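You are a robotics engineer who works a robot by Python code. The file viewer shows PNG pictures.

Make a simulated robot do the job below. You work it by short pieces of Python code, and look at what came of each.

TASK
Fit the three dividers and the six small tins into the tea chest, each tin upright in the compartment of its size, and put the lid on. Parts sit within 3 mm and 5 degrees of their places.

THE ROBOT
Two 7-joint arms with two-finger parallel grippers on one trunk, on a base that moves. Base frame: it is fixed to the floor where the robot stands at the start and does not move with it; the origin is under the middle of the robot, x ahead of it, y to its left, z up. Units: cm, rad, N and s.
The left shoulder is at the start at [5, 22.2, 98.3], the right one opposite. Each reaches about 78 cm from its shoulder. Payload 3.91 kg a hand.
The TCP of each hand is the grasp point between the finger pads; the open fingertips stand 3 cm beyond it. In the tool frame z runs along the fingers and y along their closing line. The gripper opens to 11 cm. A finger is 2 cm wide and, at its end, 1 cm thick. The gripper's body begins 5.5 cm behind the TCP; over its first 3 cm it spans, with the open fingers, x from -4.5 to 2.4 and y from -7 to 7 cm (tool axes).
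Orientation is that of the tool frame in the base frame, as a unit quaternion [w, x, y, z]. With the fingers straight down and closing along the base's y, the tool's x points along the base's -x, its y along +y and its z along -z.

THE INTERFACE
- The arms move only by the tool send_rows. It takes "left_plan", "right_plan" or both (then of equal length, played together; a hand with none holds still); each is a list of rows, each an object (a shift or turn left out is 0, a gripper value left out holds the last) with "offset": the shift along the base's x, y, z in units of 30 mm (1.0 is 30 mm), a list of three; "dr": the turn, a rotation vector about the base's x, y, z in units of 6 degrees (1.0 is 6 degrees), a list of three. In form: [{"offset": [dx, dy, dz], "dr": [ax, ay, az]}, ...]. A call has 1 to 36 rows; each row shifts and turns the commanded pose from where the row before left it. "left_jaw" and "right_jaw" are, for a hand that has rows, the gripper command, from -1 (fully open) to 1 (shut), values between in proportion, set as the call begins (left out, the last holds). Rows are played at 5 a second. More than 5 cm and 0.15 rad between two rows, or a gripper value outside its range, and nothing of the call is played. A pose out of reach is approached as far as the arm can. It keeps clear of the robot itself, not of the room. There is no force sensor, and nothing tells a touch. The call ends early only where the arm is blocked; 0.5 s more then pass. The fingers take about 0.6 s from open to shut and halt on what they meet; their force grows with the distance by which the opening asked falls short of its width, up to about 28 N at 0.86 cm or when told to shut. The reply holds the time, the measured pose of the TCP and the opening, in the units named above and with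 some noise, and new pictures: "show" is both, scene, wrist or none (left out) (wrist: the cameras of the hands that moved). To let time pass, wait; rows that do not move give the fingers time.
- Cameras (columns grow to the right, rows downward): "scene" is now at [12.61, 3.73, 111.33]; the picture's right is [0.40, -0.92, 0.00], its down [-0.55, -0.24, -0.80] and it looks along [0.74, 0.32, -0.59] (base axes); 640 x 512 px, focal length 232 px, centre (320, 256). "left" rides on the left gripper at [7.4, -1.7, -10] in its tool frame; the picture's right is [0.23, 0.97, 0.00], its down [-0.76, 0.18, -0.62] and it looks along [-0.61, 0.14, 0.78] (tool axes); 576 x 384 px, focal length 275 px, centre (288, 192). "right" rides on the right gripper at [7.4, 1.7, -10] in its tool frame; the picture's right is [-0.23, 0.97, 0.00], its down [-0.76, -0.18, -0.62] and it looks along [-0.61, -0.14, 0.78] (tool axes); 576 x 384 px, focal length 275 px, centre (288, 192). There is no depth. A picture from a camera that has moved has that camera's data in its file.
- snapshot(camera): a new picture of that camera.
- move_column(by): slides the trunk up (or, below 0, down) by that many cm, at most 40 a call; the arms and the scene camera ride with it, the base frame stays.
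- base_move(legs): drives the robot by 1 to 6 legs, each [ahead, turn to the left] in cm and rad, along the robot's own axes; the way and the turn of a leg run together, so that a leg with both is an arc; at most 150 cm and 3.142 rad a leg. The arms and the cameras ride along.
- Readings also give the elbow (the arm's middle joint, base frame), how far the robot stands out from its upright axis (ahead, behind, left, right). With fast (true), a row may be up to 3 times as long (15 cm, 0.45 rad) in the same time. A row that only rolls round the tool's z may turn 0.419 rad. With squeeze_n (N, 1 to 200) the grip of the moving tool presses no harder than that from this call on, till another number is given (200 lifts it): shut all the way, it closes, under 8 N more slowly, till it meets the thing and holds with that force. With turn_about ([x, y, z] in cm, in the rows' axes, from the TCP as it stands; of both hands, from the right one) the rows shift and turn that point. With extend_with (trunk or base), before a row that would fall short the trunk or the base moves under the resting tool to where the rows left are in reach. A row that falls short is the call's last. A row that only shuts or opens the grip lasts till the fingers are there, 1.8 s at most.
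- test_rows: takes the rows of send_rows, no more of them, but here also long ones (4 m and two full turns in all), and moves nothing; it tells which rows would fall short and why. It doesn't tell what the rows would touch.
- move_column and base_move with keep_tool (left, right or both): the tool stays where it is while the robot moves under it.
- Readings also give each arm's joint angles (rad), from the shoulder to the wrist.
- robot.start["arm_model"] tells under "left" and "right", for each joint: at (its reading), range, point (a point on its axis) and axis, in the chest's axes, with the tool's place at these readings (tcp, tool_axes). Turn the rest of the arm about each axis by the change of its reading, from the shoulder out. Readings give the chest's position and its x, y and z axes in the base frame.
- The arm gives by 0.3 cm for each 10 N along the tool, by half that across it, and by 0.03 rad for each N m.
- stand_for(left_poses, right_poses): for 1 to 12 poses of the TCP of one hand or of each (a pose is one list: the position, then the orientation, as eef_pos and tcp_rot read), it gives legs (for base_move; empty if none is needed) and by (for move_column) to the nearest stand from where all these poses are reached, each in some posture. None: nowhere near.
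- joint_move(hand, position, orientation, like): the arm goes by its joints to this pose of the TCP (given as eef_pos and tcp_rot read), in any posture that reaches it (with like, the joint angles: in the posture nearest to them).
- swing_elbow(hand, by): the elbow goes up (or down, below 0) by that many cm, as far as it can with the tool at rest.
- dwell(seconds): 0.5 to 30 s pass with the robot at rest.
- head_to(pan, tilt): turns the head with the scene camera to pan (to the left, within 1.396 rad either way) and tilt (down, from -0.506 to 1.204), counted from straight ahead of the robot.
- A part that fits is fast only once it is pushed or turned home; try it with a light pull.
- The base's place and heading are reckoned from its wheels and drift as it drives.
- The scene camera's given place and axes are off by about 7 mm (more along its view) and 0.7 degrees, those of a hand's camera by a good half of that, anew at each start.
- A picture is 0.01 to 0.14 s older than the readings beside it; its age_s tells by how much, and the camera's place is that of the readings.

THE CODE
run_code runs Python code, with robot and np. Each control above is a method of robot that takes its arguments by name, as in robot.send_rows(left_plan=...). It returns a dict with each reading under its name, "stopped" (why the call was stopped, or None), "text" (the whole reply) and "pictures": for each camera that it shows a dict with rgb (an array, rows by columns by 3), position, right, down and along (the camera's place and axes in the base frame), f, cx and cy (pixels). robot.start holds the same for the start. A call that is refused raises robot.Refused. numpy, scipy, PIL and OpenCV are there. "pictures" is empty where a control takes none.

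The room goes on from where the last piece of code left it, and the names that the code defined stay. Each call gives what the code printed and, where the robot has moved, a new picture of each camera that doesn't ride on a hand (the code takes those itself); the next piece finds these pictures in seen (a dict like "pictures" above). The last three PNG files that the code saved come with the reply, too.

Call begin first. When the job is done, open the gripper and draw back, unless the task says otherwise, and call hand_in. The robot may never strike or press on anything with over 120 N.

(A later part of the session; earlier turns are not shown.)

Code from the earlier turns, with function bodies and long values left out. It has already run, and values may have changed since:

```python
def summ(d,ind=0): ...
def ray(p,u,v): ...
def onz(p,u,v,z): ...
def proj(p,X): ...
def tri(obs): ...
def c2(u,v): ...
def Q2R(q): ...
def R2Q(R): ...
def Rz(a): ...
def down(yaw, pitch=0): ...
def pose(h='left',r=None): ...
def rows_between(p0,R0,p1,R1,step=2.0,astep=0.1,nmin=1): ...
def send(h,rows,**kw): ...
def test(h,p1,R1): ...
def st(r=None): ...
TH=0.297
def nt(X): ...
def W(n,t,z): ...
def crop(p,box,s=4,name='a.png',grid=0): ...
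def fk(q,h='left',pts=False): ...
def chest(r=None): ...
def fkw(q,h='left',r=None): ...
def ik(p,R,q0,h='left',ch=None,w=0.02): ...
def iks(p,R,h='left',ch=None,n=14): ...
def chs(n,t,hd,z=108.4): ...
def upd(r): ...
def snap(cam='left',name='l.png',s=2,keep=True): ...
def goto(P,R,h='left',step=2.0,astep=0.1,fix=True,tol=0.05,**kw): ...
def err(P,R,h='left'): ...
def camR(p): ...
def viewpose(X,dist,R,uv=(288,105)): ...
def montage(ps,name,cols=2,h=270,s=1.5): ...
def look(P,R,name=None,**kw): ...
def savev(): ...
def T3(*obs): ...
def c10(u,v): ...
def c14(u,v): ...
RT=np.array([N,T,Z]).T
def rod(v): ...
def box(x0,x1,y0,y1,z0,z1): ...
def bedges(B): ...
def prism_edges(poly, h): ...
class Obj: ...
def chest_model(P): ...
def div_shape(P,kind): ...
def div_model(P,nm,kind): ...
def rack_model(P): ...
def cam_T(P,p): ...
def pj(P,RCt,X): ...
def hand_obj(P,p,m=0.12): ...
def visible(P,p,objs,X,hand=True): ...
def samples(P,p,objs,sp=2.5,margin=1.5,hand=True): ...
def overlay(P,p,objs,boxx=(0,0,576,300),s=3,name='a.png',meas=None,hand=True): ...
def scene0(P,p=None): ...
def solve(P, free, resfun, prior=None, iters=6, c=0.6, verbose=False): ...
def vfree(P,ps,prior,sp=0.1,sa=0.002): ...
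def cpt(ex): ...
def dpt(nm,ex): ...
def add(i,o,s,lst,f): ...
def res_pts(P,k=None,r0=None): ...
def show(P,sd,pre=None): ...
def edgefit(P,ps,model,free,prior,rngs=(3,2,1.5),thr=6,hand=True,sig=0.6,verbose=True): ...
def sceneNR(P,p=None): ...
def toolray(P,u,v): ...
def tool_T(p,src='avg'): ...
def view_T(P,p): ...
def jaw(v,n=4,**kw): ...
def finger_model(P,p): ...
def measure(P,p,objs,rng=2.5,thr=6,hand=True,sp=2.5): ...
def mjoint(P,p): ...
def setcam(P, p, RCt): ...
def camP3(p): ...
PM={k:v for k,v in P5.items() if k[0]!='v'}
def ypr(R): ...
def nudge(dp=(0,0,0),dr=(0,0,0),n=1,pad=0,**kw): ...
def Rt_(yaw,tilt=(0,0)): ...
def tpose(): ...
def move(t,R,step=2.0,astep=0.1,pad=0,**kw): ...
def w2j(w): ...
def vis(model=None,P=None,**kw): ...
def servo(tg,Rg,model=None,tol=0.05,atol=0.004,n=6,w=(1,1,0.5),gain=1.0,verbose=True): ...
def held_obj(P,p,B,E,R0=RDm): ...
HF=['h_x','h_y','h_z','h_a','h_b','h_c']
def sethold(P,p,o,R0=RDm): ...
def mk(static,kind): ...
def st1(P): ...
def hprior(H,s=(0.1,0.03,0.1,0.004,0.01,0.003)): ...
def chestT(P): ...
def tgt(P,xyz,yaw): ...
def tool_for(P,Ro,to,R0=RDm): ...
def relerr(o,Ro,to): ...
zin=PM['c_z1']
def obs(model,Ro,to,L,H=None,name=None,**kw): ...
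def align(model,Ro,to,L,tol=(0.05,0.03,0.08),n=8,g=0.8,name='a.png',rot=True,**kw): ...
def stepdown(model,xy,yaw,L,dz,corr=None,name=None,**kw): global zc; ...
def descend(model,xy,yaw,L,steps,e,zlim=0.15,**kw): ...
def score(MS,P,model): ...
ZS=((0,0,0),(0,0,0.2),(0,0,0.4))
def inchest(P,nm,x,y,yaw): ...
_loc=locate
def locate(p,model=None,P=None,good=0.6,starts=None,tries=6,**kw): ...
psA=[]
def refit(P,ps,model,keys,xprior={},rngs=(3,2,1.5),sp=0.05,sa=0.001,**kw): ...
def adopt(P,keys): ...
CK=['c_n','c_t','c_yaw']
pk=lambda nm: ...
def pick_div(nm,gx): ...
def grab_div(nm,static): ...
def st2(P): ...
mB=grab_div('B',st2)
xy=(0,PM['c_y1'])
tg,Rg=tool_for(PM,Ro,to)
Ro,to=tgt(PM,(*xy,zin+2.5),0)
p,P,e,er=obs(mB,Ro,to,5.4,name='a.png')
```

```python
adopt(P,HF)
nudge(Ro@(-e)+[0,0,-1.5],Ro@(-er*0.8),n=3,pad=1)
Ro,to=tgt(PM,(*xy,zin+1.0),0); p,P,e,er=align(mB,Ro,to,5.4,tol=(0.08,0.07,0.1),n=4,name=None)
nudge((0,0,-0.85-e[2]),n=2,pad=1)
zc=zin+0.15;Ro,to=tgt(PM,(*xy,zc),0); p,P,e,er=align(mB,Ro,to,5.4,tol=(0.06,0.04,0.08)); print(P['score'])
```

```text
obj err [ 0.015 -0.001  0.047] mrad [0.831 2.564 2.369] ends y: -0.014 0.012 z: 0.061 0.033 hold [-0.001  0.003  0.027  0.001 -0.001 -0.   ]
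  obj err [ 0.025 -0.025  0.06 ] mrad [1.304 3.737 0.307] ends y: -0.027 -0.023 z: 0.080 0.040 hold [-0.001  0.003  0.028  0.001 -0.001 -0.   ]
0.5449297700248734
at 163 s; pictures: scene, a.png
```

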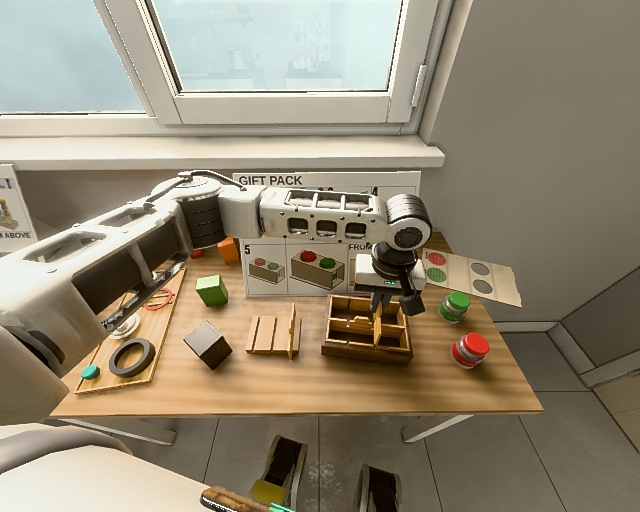

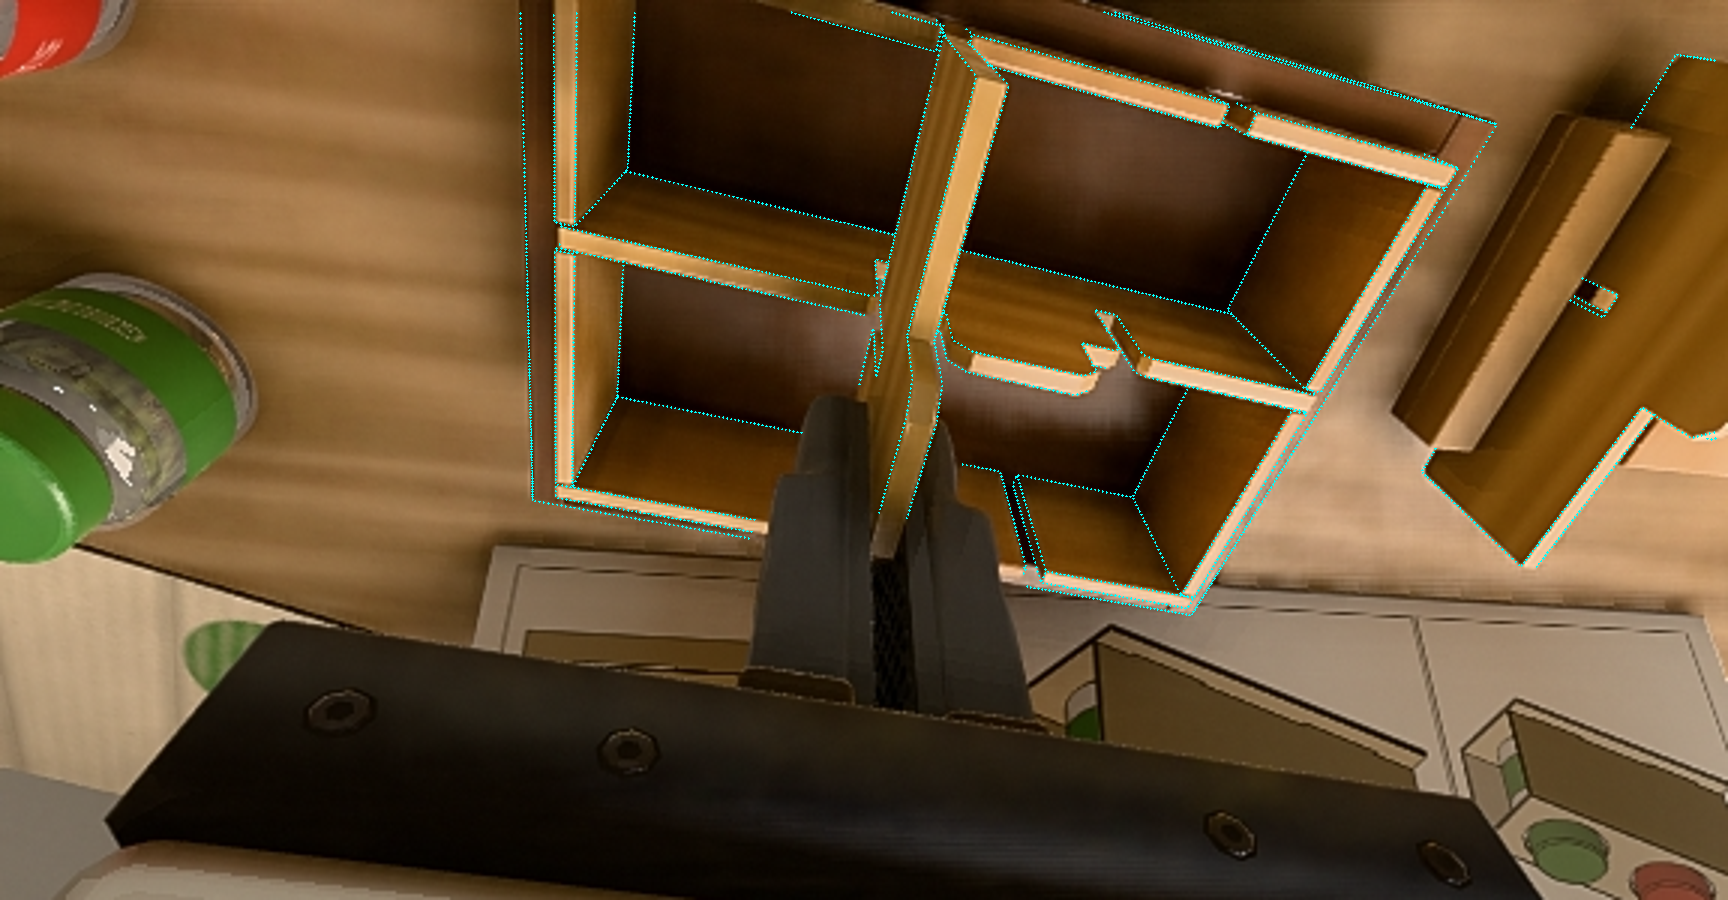

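```python
def obs(model,Ro,to,L,H=None,name=None,**kw):
    p,P,R,t=vis(model,extra=HF,xprior=hprior(H or PM,(0.05,0.02,0.02,0.002,0.005,0.002)),**kw)
    o=model(P,p)[-1]; e,er=relerr(o,Ro,to)
    print('  err',e,'mrad',np.round(er*1000,1),'ends y: %.3f %.3f'%(e[1]-er[2]*L,e[1]+er[2]*L),'hold',np.array([P[k]-PM[k] for k in HF]),'dv',np.array([P['v%d_%s'%(p['id'],a)] for a in 'xyz']),'sc %.2f'%P['score'])
    if name: overlay(P,p,model(P,p),name=name)
    return p,P,e,er
p,P,e,er=descend(mB,xy,0,5.4,[0.3,0.25,0.25,0.25,0.3,0.5],e,starts=ZS[:2])
```

```text
z over floor 4.57  err [ 0.015 -0.022  0.047] mrad [2.5 3.8 0.5] ends y: -0.024 -0.019 hold [ 0.002  0.     0.006  0.001 -0.001 -0.   ] dv [-0.022  0.148 -0.006] sc 0.54
z over floor 4.32  err [-0.062 -0.048  0.029] mrad [2.4 4.3 0.4] ends y: -0.050 -0.046 hold [ 0.002  0.001  0.006  0.001 -0.    -0.   ] dv [-0.055  0.028  0.02 ] sc 0.54
z over floor 4.07  err [-0.03   0.046  0.025] mrad [1.9 3.6 0.6] ends y: 0.043 0.049 hold [-0.003  0.001  0.007  0.001 -0.001 -0.   ] dv [-0.068  0.091 -0.061] sc 0.52
z over floor 3.82  err [ 0.042 -0.004  0.008] mrad [2.5 3.6 0.1] ends y: -0.004 -0.003 hold [-0.002  0.001  0.006  0.001 -0.001 -0.   ] dv [-0.105  0.118 -0.046] sc 0.51
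z over floor 3.52  err [ 0.039 -0.001  0.04 ] mrad [2.5 4.1 0.6] ends y: -0.005 0.002 hold [-0.     0.     0.005  0.001 -0.001 -0.   ] dv [-0.077  0.028 -0.007] sc 0.50
z over floor 3.02  err [-0.024 -0.012  0.057] mrad [3.3 4.9 1.2] ends y: -0.018 -0.005 hold [-0.004  0.001  0.005  0.001  0.    -0.   ] dv [-0.035  0.038 -0.11 ] sc 0.48
at 166 s; pictures: scene, a.png
```

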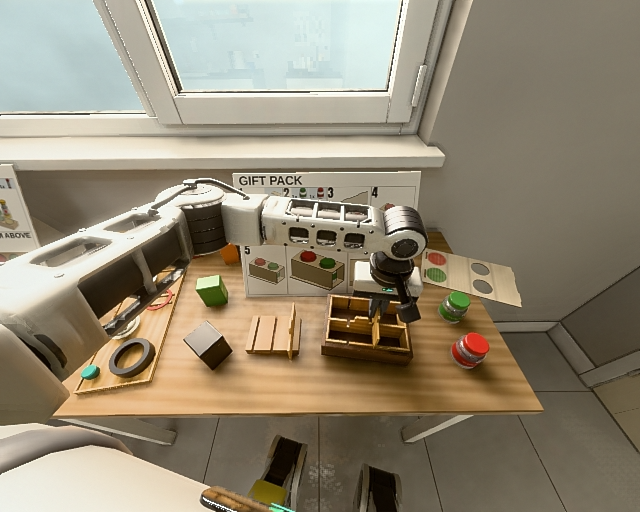

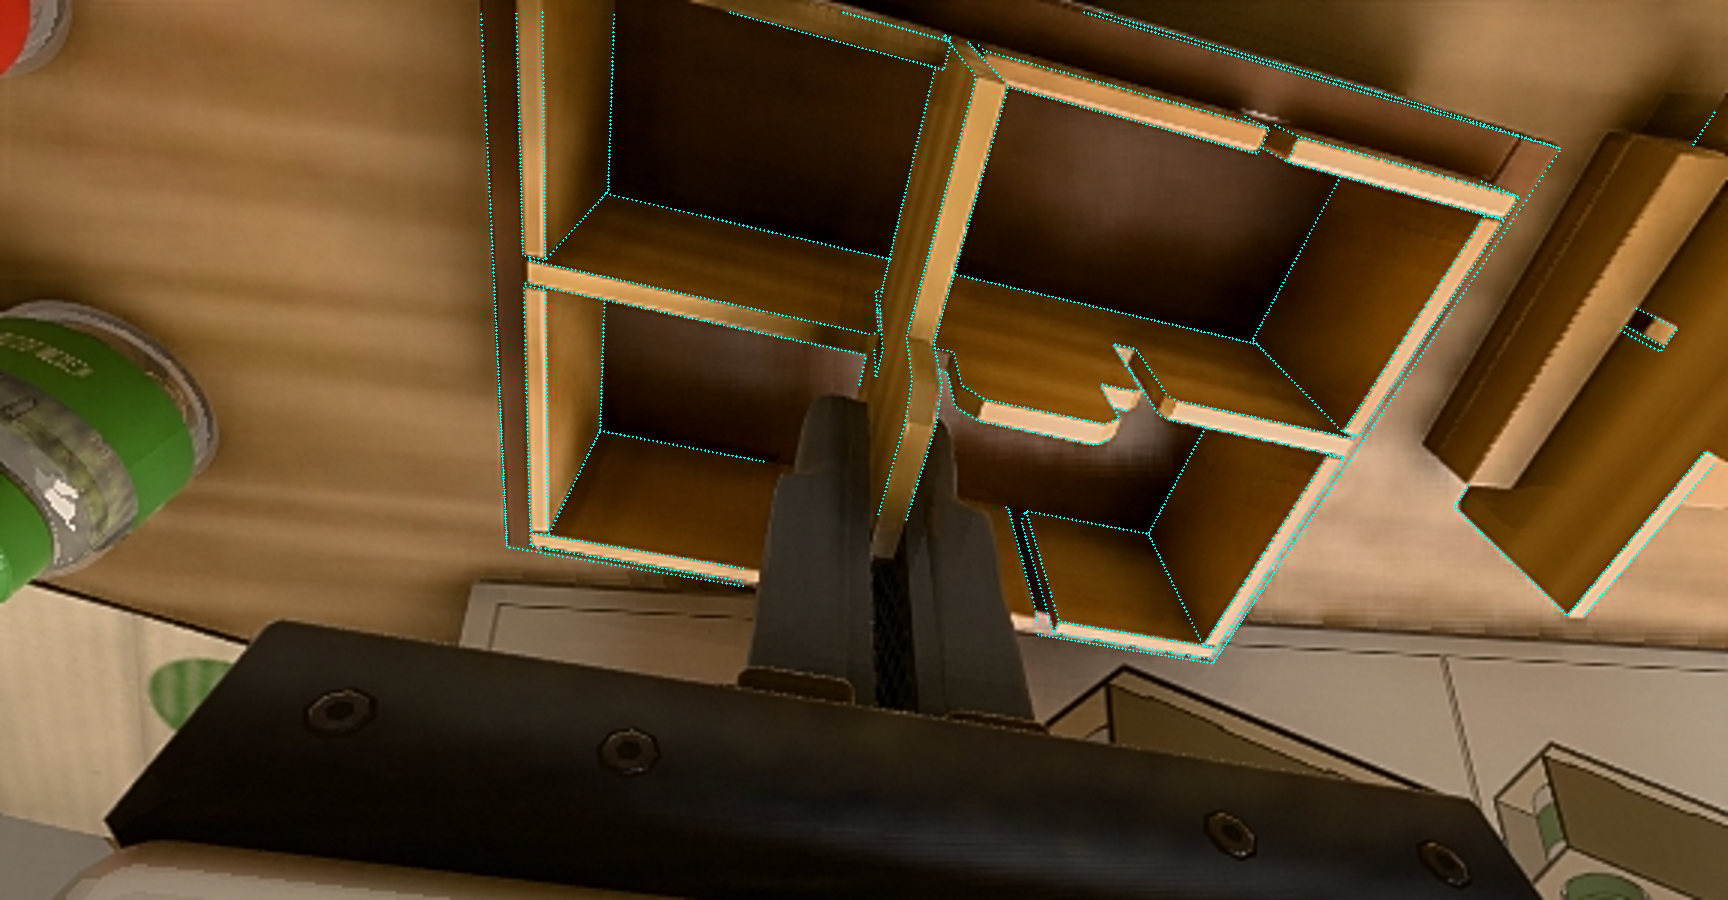

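```python
p,P,e,er=descend(mB,xy,0,5.4,[0.45,0.25,0.25,0.3,0.5,0.5,0.45,0.25,0.2,0.15],e,starts=ZS[:2],good=0.45)
```

```text
z over floor 2.57  err [0.036 0.    0.084] mrad [3.7 4.8 1.2] ends y: -0.006 0.006 hold [-0.007  0.     0.005  0.001  0.    -0.   ] dv [-0.036  0.006 -0.089] sc 0.49
z over floor 2.32  err [0.022 0.009 0.118] mrad [3.7 5.1 1.3] ends y: 0.002 0.015 hold [-0.001  0.     0.005  0.001  0.    -0.   ] dv [-0.096  0.093 -0.031] sc 0.49
z over floor 2.07  err [0.009 0.051 0.074] mrad [ 1.5  4.7 -0.3] ends y: 0.053 0.049 hold [-0.005  0.     0.004  0.001  0.001 -0.   ] dv [-0.006  0.06   0.036] sc 0.48
z over floor 1.77  err [0.007 0.052 0.003] mrad [2.7 6.1 0.4] ends y: 0.050 0.054 hold [0.    0.    0.004 0.001 0.001 0.   ] dv [-0.002  0.081  0.017] sc 0.51
z over floor 1.27  err [ 0.01  -0.027  0.002] mrad [3.6 6.6 0.5] ends y: -0.029 -0.024 hold [0.001 0.004 0.004 0.    0.001 0.   ] dv [-0.07   0.016 -0.031] sc 0.48
z over floor 0.77  err [ 0.023 -0.019  0.048] mrad [3.4 6.1 0.5] ends y: -0.021 -0.016 hold [-0.     0.004  0.003  0.     0.001  0.   ] dv [-0.028  0.065 -0.041] sc 0.48
z over floor 0.32  err [-0.039 -0.005  0.116] mrad [1.6 4.4 0.8] ends y: -0.010 -0.001 hold [-0.019  0.005  0.005  0.     0.001  0.   ] dv [0.017 0.095 0.001] sc 0.54
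z over floor 0.07  err [0.033 0.066 0.155] mrad [0.2 4.7 0.3] ends y: 0.065 0.068 hold [-0.012  0.004  0.004  0.     0.001  0.   ] dv [0.025 0.161 0.052] sc 0.53
HALT
at 172 s; pictures: scene, a.png
```

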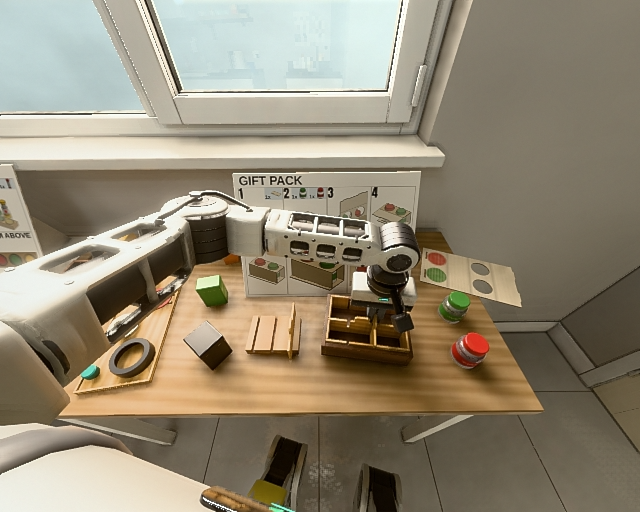

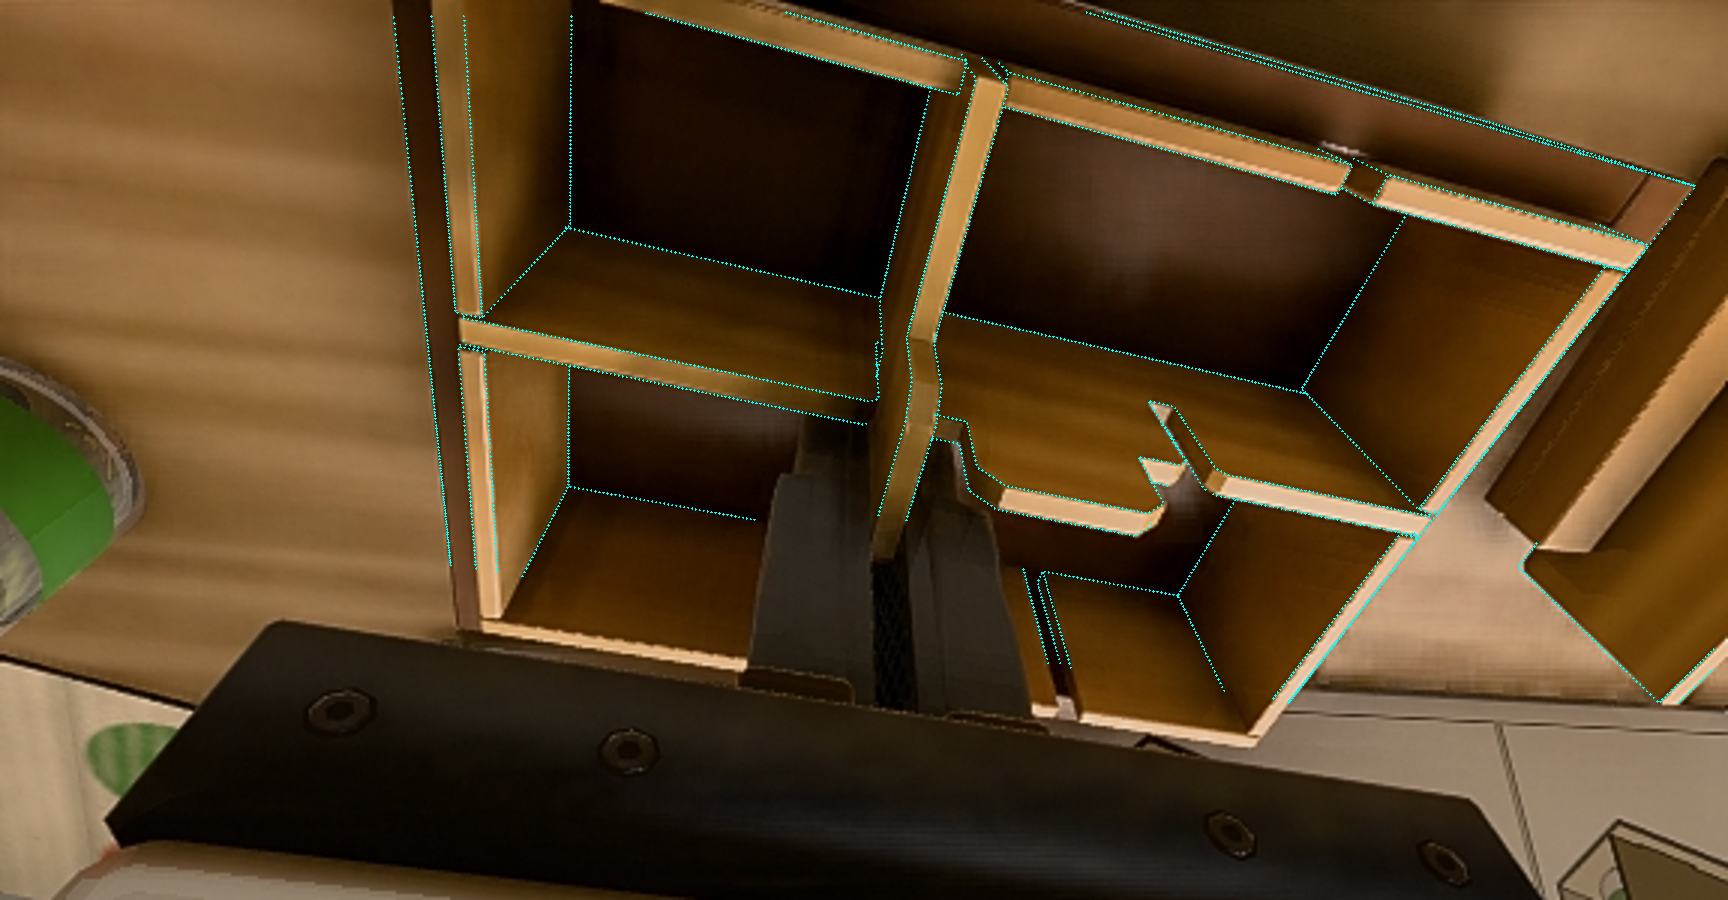

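```python
for dz in (0.2,0.15,0.15,0.15):
    p,P,e,er=stepdown(mB,xy,0,5.4,dz,corr=-0.5*e,starts=ZS,good=0.45,name='a.png'); print('   height',e[2]+zc-PM['c_z0'])
    if P['v%d_z'%p['id']]>0.14: break
```

```text
z over floor -0.13  err [0.001 0.065 0.095] mrad [1.  3.3 0.9] ends y: 0.060 0.070 hold [-0.052  0.006  0.006  0.     0.001 -0.   ] dv [ 0.038  0.098 -0.001] sc 0.57
   height -0.03032174106635621
z over floor -0.28  err [ 0.015 -0.003  0.16 ] mrad [2.3 1.1 1.3] ends y: -0.010 0.004 hold [-0.04   0.005  0.005  0.     0.001 -0.   ] dv [-0.025  0.014  0.01 ] sc 0.55
   height -0.11477782731458874
z over floor -0.43  err [ 0.016 -0.009  0.297] mrad [ 1.3 -0.9  0.6] ends y: -0.012 -0.006 hold [-0.037  0.005  0.005  0.     0.001 -0.   ] dv [-0.022  0.011  0.008] sc 0.55
   height -0.12783251842358812
z over floor -0.58  err [ 0.019 -0.011  0.445] mrad [ 2.  -0.7  0.3] ends y: -0.013 -0.010 hold [-0.037  0.006  0.005  0.     0.001 -0.   ] dv [-0.023  0.013  0.006] sc 0.54
   height -0.13026010725193649
at 174 s; pictures: scene, a.png
```

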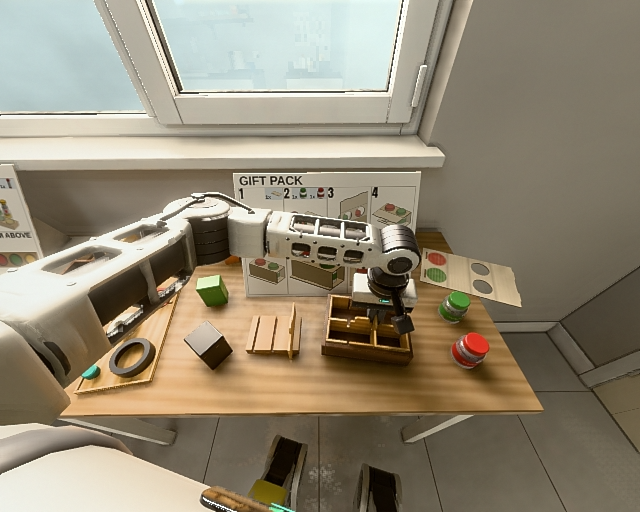

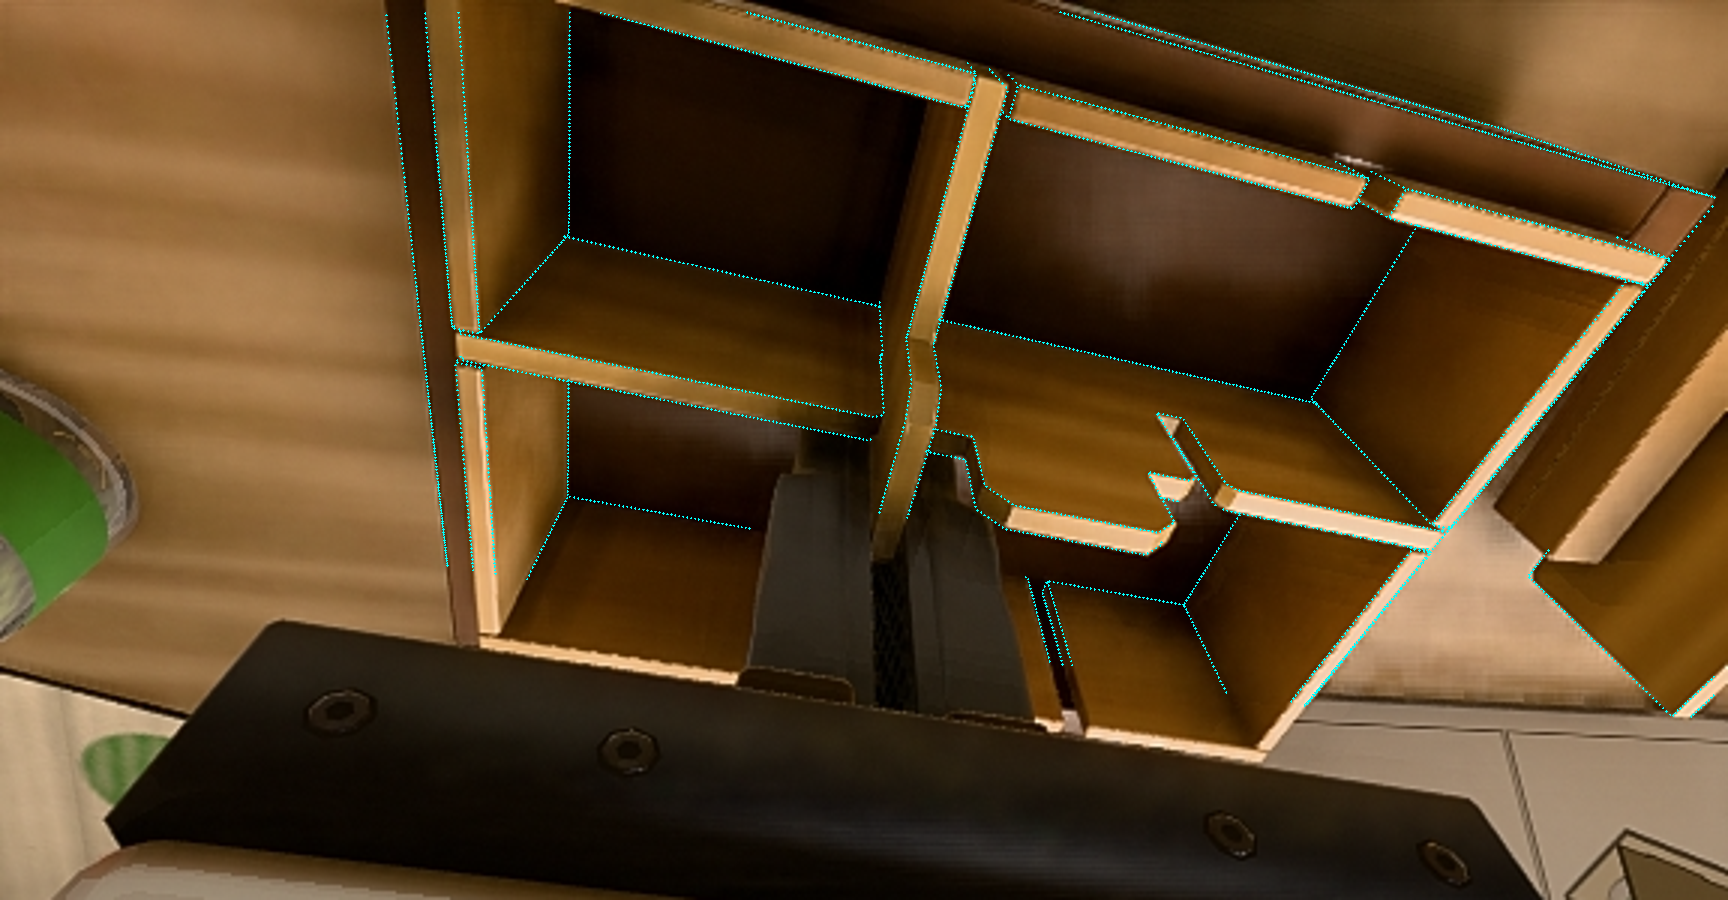

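```python
nudge((0,0,0.3),pad=1); print(jaw(w2j(1.6),n=5)); nudge((0,0,3),n=4); nudge((0,0,7),n=4,pad=1)
inchest(PM,'B',0,PM['c_y1'],0)
psA=[snap(name=None)]
move((70,-12,93),Rt_(-0.7),pad=2); psA.append(snap(name=None))
P=refit(PM,psA,sceneNR,CK+pk('A')+pk('B')+pk('C'),xprior={'C_z':(PM['C_z'],0.02)})
print(relerr(div_model(P,'A','L'),*tgt(P,(P['c_x1'],0,P['c_z0']),-np.pi/2)),relerr(div_model(P,'B','S'),*tgt(P,(0,P['c_y1'],P['c_z0']),0)))
overlay(P,psA[1],sceneNR(P),name='b.png')
p,P=pick_div('C',1.05); print(P['score'])
```

```text
1.65
rng 3 n 2024 of 2348 med|r| 0.112 inl 0.92
rng 2 n 2017 of 2344 med|r| 0.108 inl 0.94
rng 1.5 n 2011 of 2347 med|r| 0.108 inl 0.95
c_n=71.483(0.036), c_t=-18.417(0.036), c_yaw=-0.143(0.001), A_n=70.858(0.038), A_t=-18.346(0.040), A_z=77.127(0.039), A_yaw=-1.717(0.001), B_n=71.175(0.048), B_t=-19.967(0.036), B_z=77.111(0.021), B_yaw=-0.143(0.002), C_n=70.784(0.038), C_t=-2.450(0.038), C_z=76.904(0.015), C_yaw=-0.027(0.002)
scores [np.float64(0.71), np.float64(0.62)]
(array([ 0.019, -0.025,  0.046]), array([ 0.   ,  0.   , -0.003])) (array([-0.084, -0.029,  0.03 ]), array([0., 0., 0.]))
  err [0.2   0.    0.107] [-5.345 -1.142 -4.47 ]
  err [ 0.031 -0.033  0.038] [2.632 6.561 2.674]
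  err [0.057 0.058 0.017] [ 0.192 -4.334  1.557]
  err [-0.015 -0.006  0.126] [ 0.261 -4.556  1.543]
  err [ 0.023 -0.004 -0.019] [-0.662  5.125  1.939]
0.5833096114999796
at 187 s; pictures: scene, b.png, a.png
```

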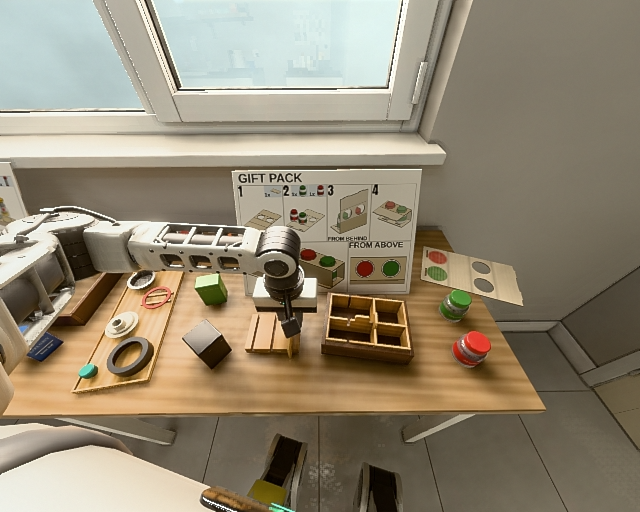

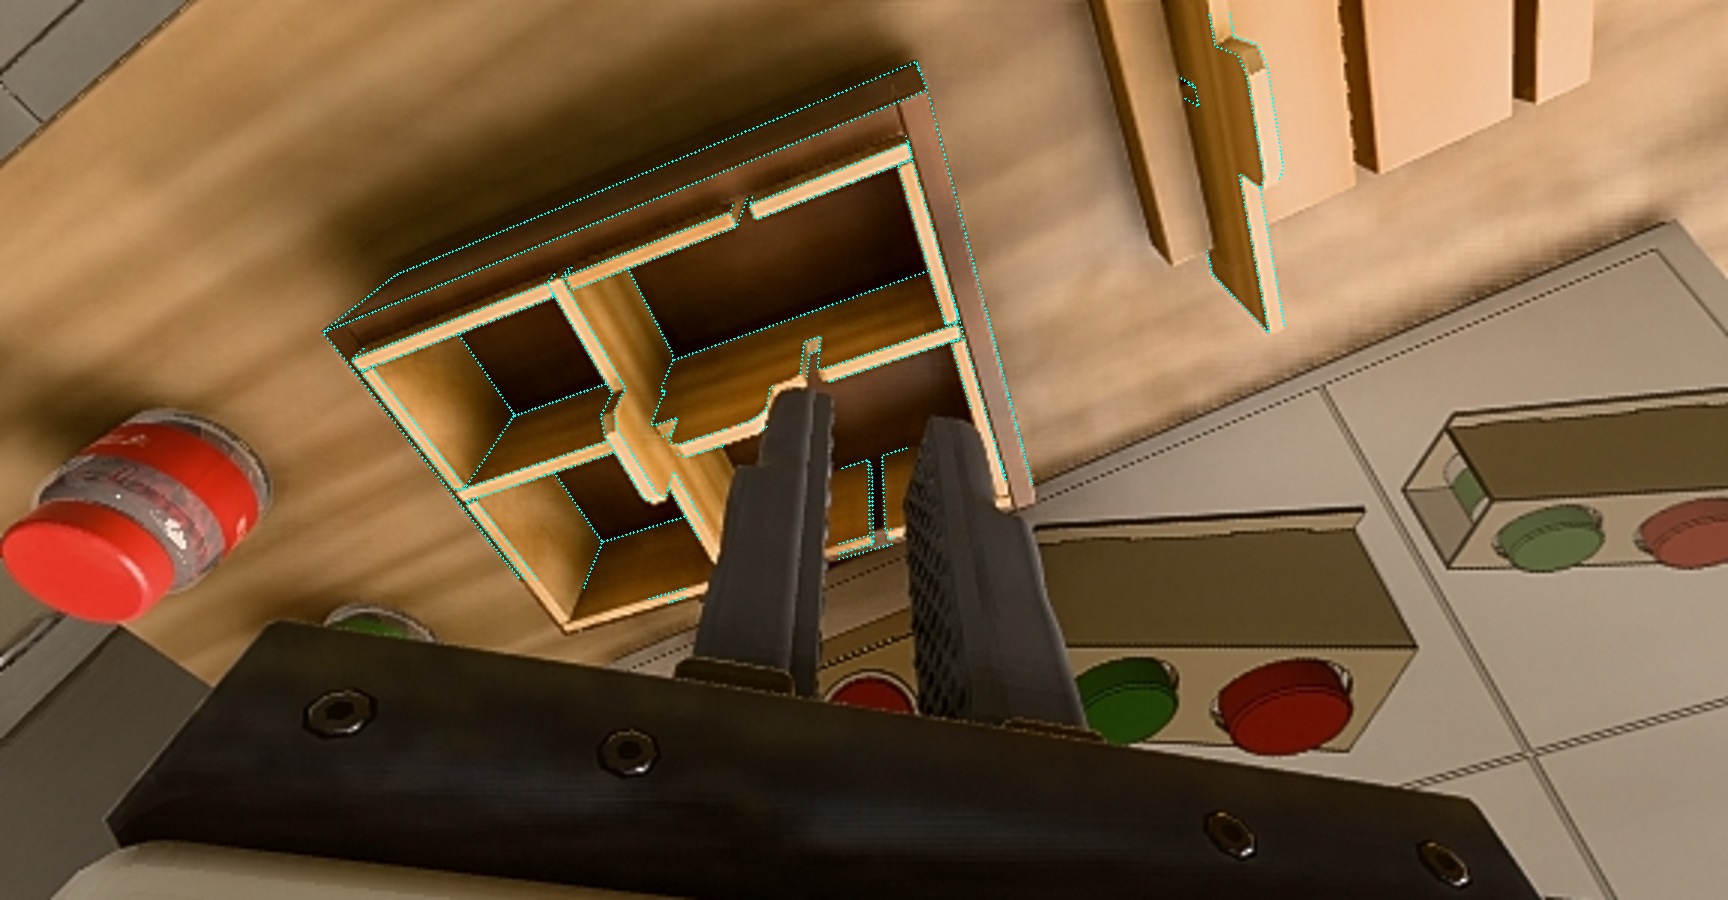

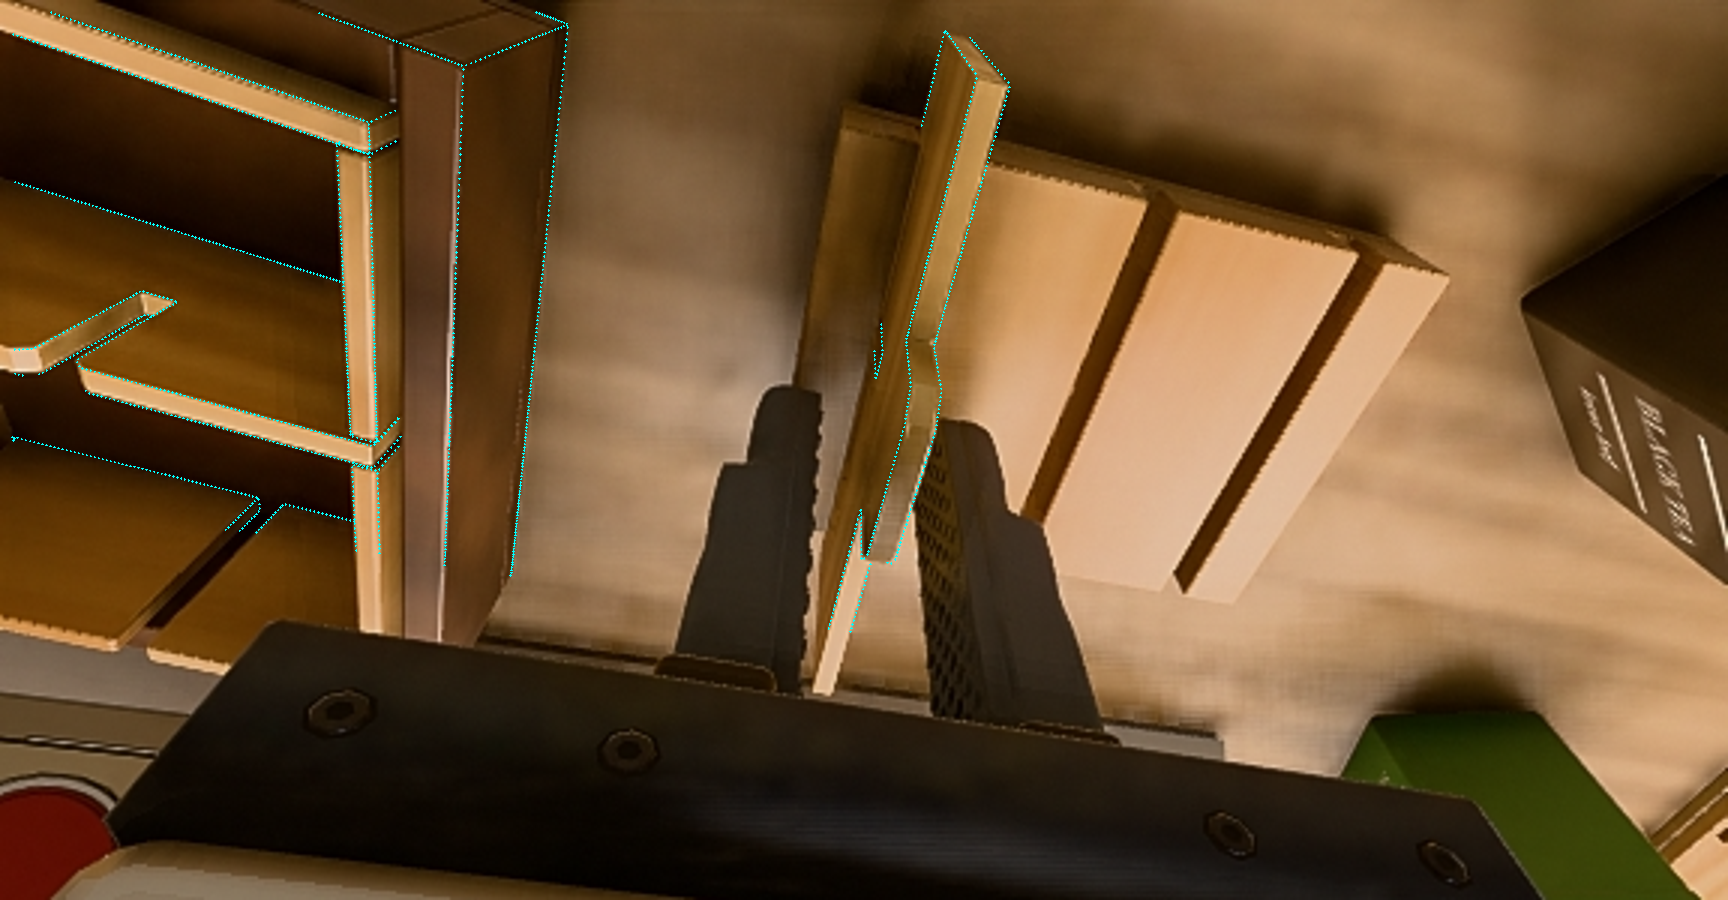

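```python
def grab_div(nm,static):
    print(jaw(1.0,n=6)); p=snap(name=None)
    Pa,sd,MS=locate(p,extra=[nm+'_'+k for k in 'n t z yaw rx ry'.split()],xprior={nm+'_z':(PM[nm+'_z'],0.01),nm+'_ry':(0,0.003),nm+'_rx':(0,0.005),nm+'_n':(PM[nm+'_n'],0.05)},good=0.45)
    H0=sethold(Pa,p,div_model(Pa,nm,'S')); print({k:round(float(v),4) for k,v in H0.items()})
    nudge((0,0,2.5),n=5); nudge((0,0,7),n=4,pad=1); PM.update(H0)
    H0=dict(H0,h_y=0.013,h_a=0.001,h_c=-0.001)
    m=mk(static,'S'); p,P,R,t=vis(m,extra=HF,xprior=hprior(H0,(0.1,0.02,0.015,0.002,0.004,0.002))); print({k:round(float(P[k]),4) for k in HF},P['score'])
    adopt(P,HF); return m
def st3(P): return [chest_model(P),div_model(P,'A','L'),div_model(P,'B','S')]
mC=grab_div('C',st3)
xy=(0,PM['c_y2'])
Ro,to=tgt(PM,(*xy,zin+2.5),0); tg,Rg=tool_for(PM,Ro,to)
move([tg[0],tg[1],92],Rg,step=1.5,astep=0.08); move(tg,Rg,step=1,pad=1)
p,P,e,er=obs(mC,Ro,to,5.4)
nudge(Ro@(-e)+[0,0,-1.5],Ro@(-er*0.8),n=3,pad=1)
Ro,to=tgt(PM,(*xy,zin+1.0),0); p,P,e,er=align(mC,Ro,to,5.4,tol=(0.08,0.07,0.1),n=4,name=None)
nudge((0,0,-0.8-e[2]),n=2,pad=1)
zc=zin+0.18;Ro,to=tgt(PM,(*xy,zc),0); p,P,e,er=align(mC,Ro,to,5.4,tol=(0.06,0.04,0.08))
```

```text
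0.33
{'h_x': 1.0099, 'h_y': -0.0381, 'h_z': 5.4507, 'h_a': 0.0009, 'h_b': 0.004, 'h_c': 0.0054}
{'h_x': 1.0077, 'h_y': -0.0025, 'h_z': 5.4553, 'h_a': -0.0003, 'h_b': 0.0038, 'h_c': -0.0005} 0.618297959124466
  err [0.01  0.033 0.027] mrad [-2.7 -0.4 -3.5] ends y: 0.052 0.014 hold [ 0.    -0.005  0.008 -0.    -0.001  0.   ] dv [ 0.062  0.054 -0.077] sc 0.66
  err [ 0.012 -0.092 -0.079] mrad [-2.9  0.4 -3.9] ends y: -0.071 -0.113 hold [ 0.005 -0.003  0.009 -0.    -0.001  0.   ] dv [-0.037  0.16   0.004] sc 0.57
  err [ 0.014 -0.013  0.031] mrad [-3.5 -1.4 -4.1] ends y: 0.009 -0.035 hold [ 0.001 -0.003  0.009 -0.    -0.001  0.   ] dv [-0.012  0.117  0.046] sc 0.60
  err [-0.066  0.02  -0.053] mrad [-3.2  0.8 -4.6] ends y: 0.045 -0.004 hold [-0.003 -0.002  0.009 -0.    -0.     0.   ] dv [-0.115  0.14   0.047] sc 0.55
  err [0.013 0.017 0.044] mrad [-2.5  0.4  4.5] ends y: -0.007 0.041 hold [ 0.009 -0.003  0.01  -0.    -0.     0.   ] dv [ 0.055  0.146 -0.002] sc 0.56
  err [0.033 0.011 0.059] mrad [-2.6  0.2  4.4] ends y: -0.013 0.035 hold [ 0.008 -0.003  0.009 -0.    -0.     0.   ] dv [0.059 0.142 0.001] sc 0.56
at 197 s; pictures: scene, a.png
```

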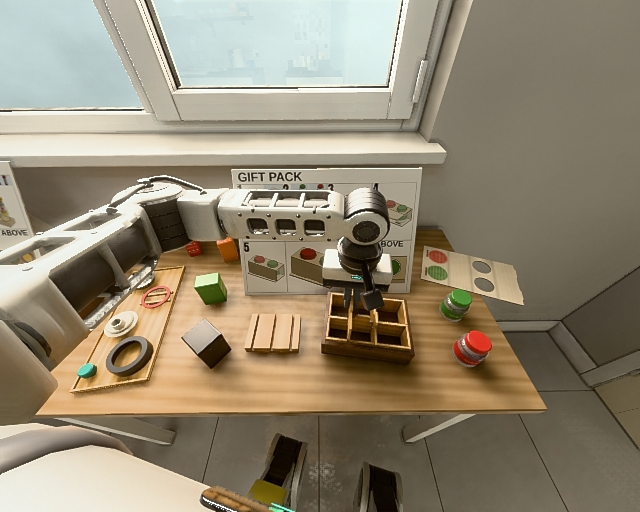

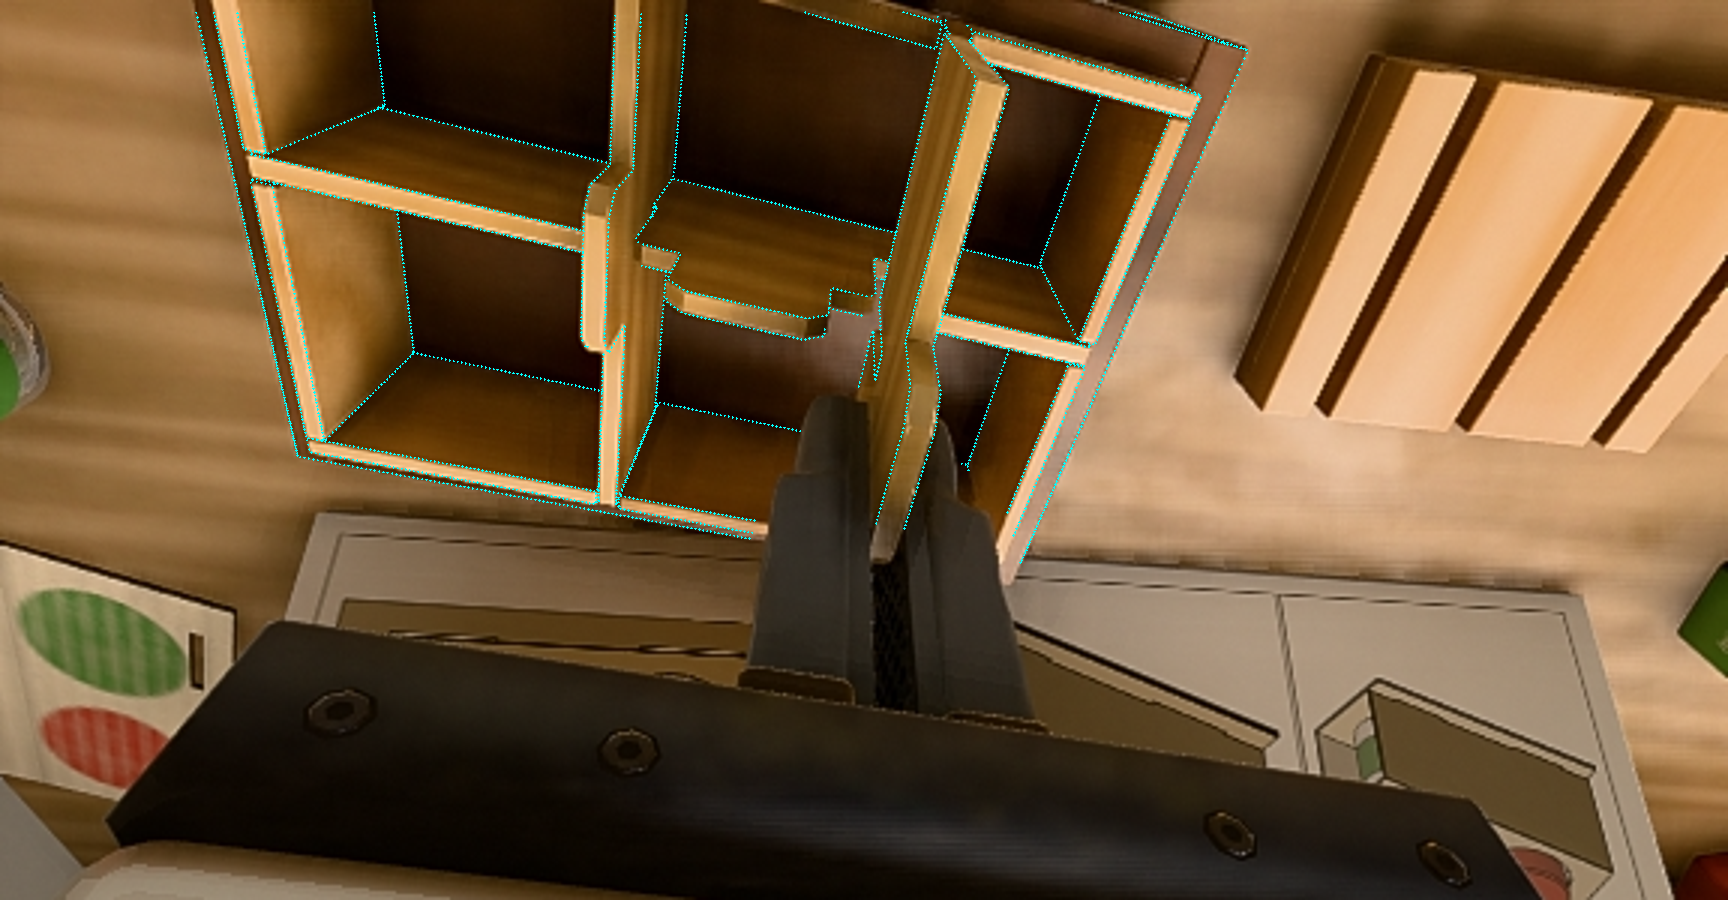

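```python
p,P,e,er=descend(mC,xy,0,5.4,[0.3,0.25,0.25,0.25,0.3,0.5,0.45,0.25,0.25,0.3,0.5,0.5,0.45],e,zlim=0.2,starts=ZS[:2],good=0.45)
```

```text
z over floor 4.60  err [-0.049  0.001  0.055] mrad [-3.1  0.9  4.4] ends y: -0.022 0.025 hold [-0.003 -0.002  0.009 -0.     0.     0.   ] dv [-0.07   0.058 -0.066] sc 0.55
z over floor 4.35  err [-0.058 -0.012  0.056] mrad [-3.1  0.3  4.1] ends y: -0.034 0.010 hold [ 0.005 -0.002  0.01  -0.    -0.001  0.   ] dv [-0.063  0.129 -0.062] sc 0.54
z over floor 4.10  err [ 0.054 -0.01  -0.015] mrad [-3.3 -0.2  4.3] ends y: -0.033 0.013 hold [ 0.    -0.002  0.01  -0.    -0.002  0.   ] dv [-0.039  0.051  0.026] sc 0.54
z over floor 3.85  err [ 0.052 -0.012  0.028] mrad [-2.9  0.1  4.3] ends y: -0.035 0.012 hold [-0.003 -0.003  0.01  -0.    -0.001  0.   ] dv [-0.035  0.111 -0.   ] sc 0.53
z over floor 3.55  err [ 0.045  0.    -0.012] mrad [-2.7 -0.2  4.3] ends y: -0.023 0.023 hold [-0.004 -0.002  0.009 -0.    -0.002  0.   ] dv [-0.02   0.092 -0.033] sc 0.53
z over floor 3.05  err [ 0.045  0.025 -0.024] mrad [-2.   0.3  4. ] ends y: 0.003 0.046 hold [-0.004 -0.002  0.009 -0.    -0.001  0.   ] dv [ 0.058  0.181 -0.032] sc 0.52
z over floor 2.60  err [-0.047  0.039  0.06 ] mrad [-4.5 -0.2  2.9] ends y: 0.023 0.055 hold [-0.008 -0.001  0.009 -0.    -0.001  0.001] dv [0.043 0.067 0.021] sc 0.53
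z over floor 2.35  err [0.047 0.036 0.096] mrad [-4.4  1.   3.1] ends y: 0.019 0.052 hold [-0.004 -0.001  0.009 -0.    -0.     0.001] dv [-0.067  0.183 -0.072] sc 0.51
z over floor 2.10  err [-0.051 -0.037  0.056] mrad [-4.  0.  3.] ends y: -0.053 -0.021 hold [ 0.004  0.001  0.009 -0.    -0.001  0.001] dv [-0.048  0.048 -0.075] sc 0.53
z over floor 1.80  err [-0.05  -0.029  0.025] mrad [-3.1 -0.   3.7] ends y: -0.048 -0.009 hold [-0.001  0.002  0.009 -0.    -0.001  0.001] dv [-0.014  0.009  0.006] sc 0.55
z over floor 1.30  err [-0.045 -0.032  0.117] mrad [-3.5 -1.6  3.1] ends y: -0.049 -0.015 hold [-0.     0.001  0.009 -0.    -0.001  0.   ] dv [-0.049  0.087  0.036] sc 0.56
z over floor 0.80  err [ 0.051 -0.005  0.058] mrad [-3.8 -0.3  3.6] ends y: -0.025 0.014 hold [-0.007 -0.     0.009 -0.    -0.001  0.   ] dv [-0.067  0.147  0.003] sc 0.50
z over floor 0.35  err [-0.04  -0.029  0.047] mrad [-4.7 -2.8  2.6] ends y: -0.043 -0.015 hold [-0.001  0.     0.009 -0.    -0.001  0.   ] dv [-0.006  0.139 -0.03 ] sc 0.47
at 205 s; pictures: scene, a.png
```

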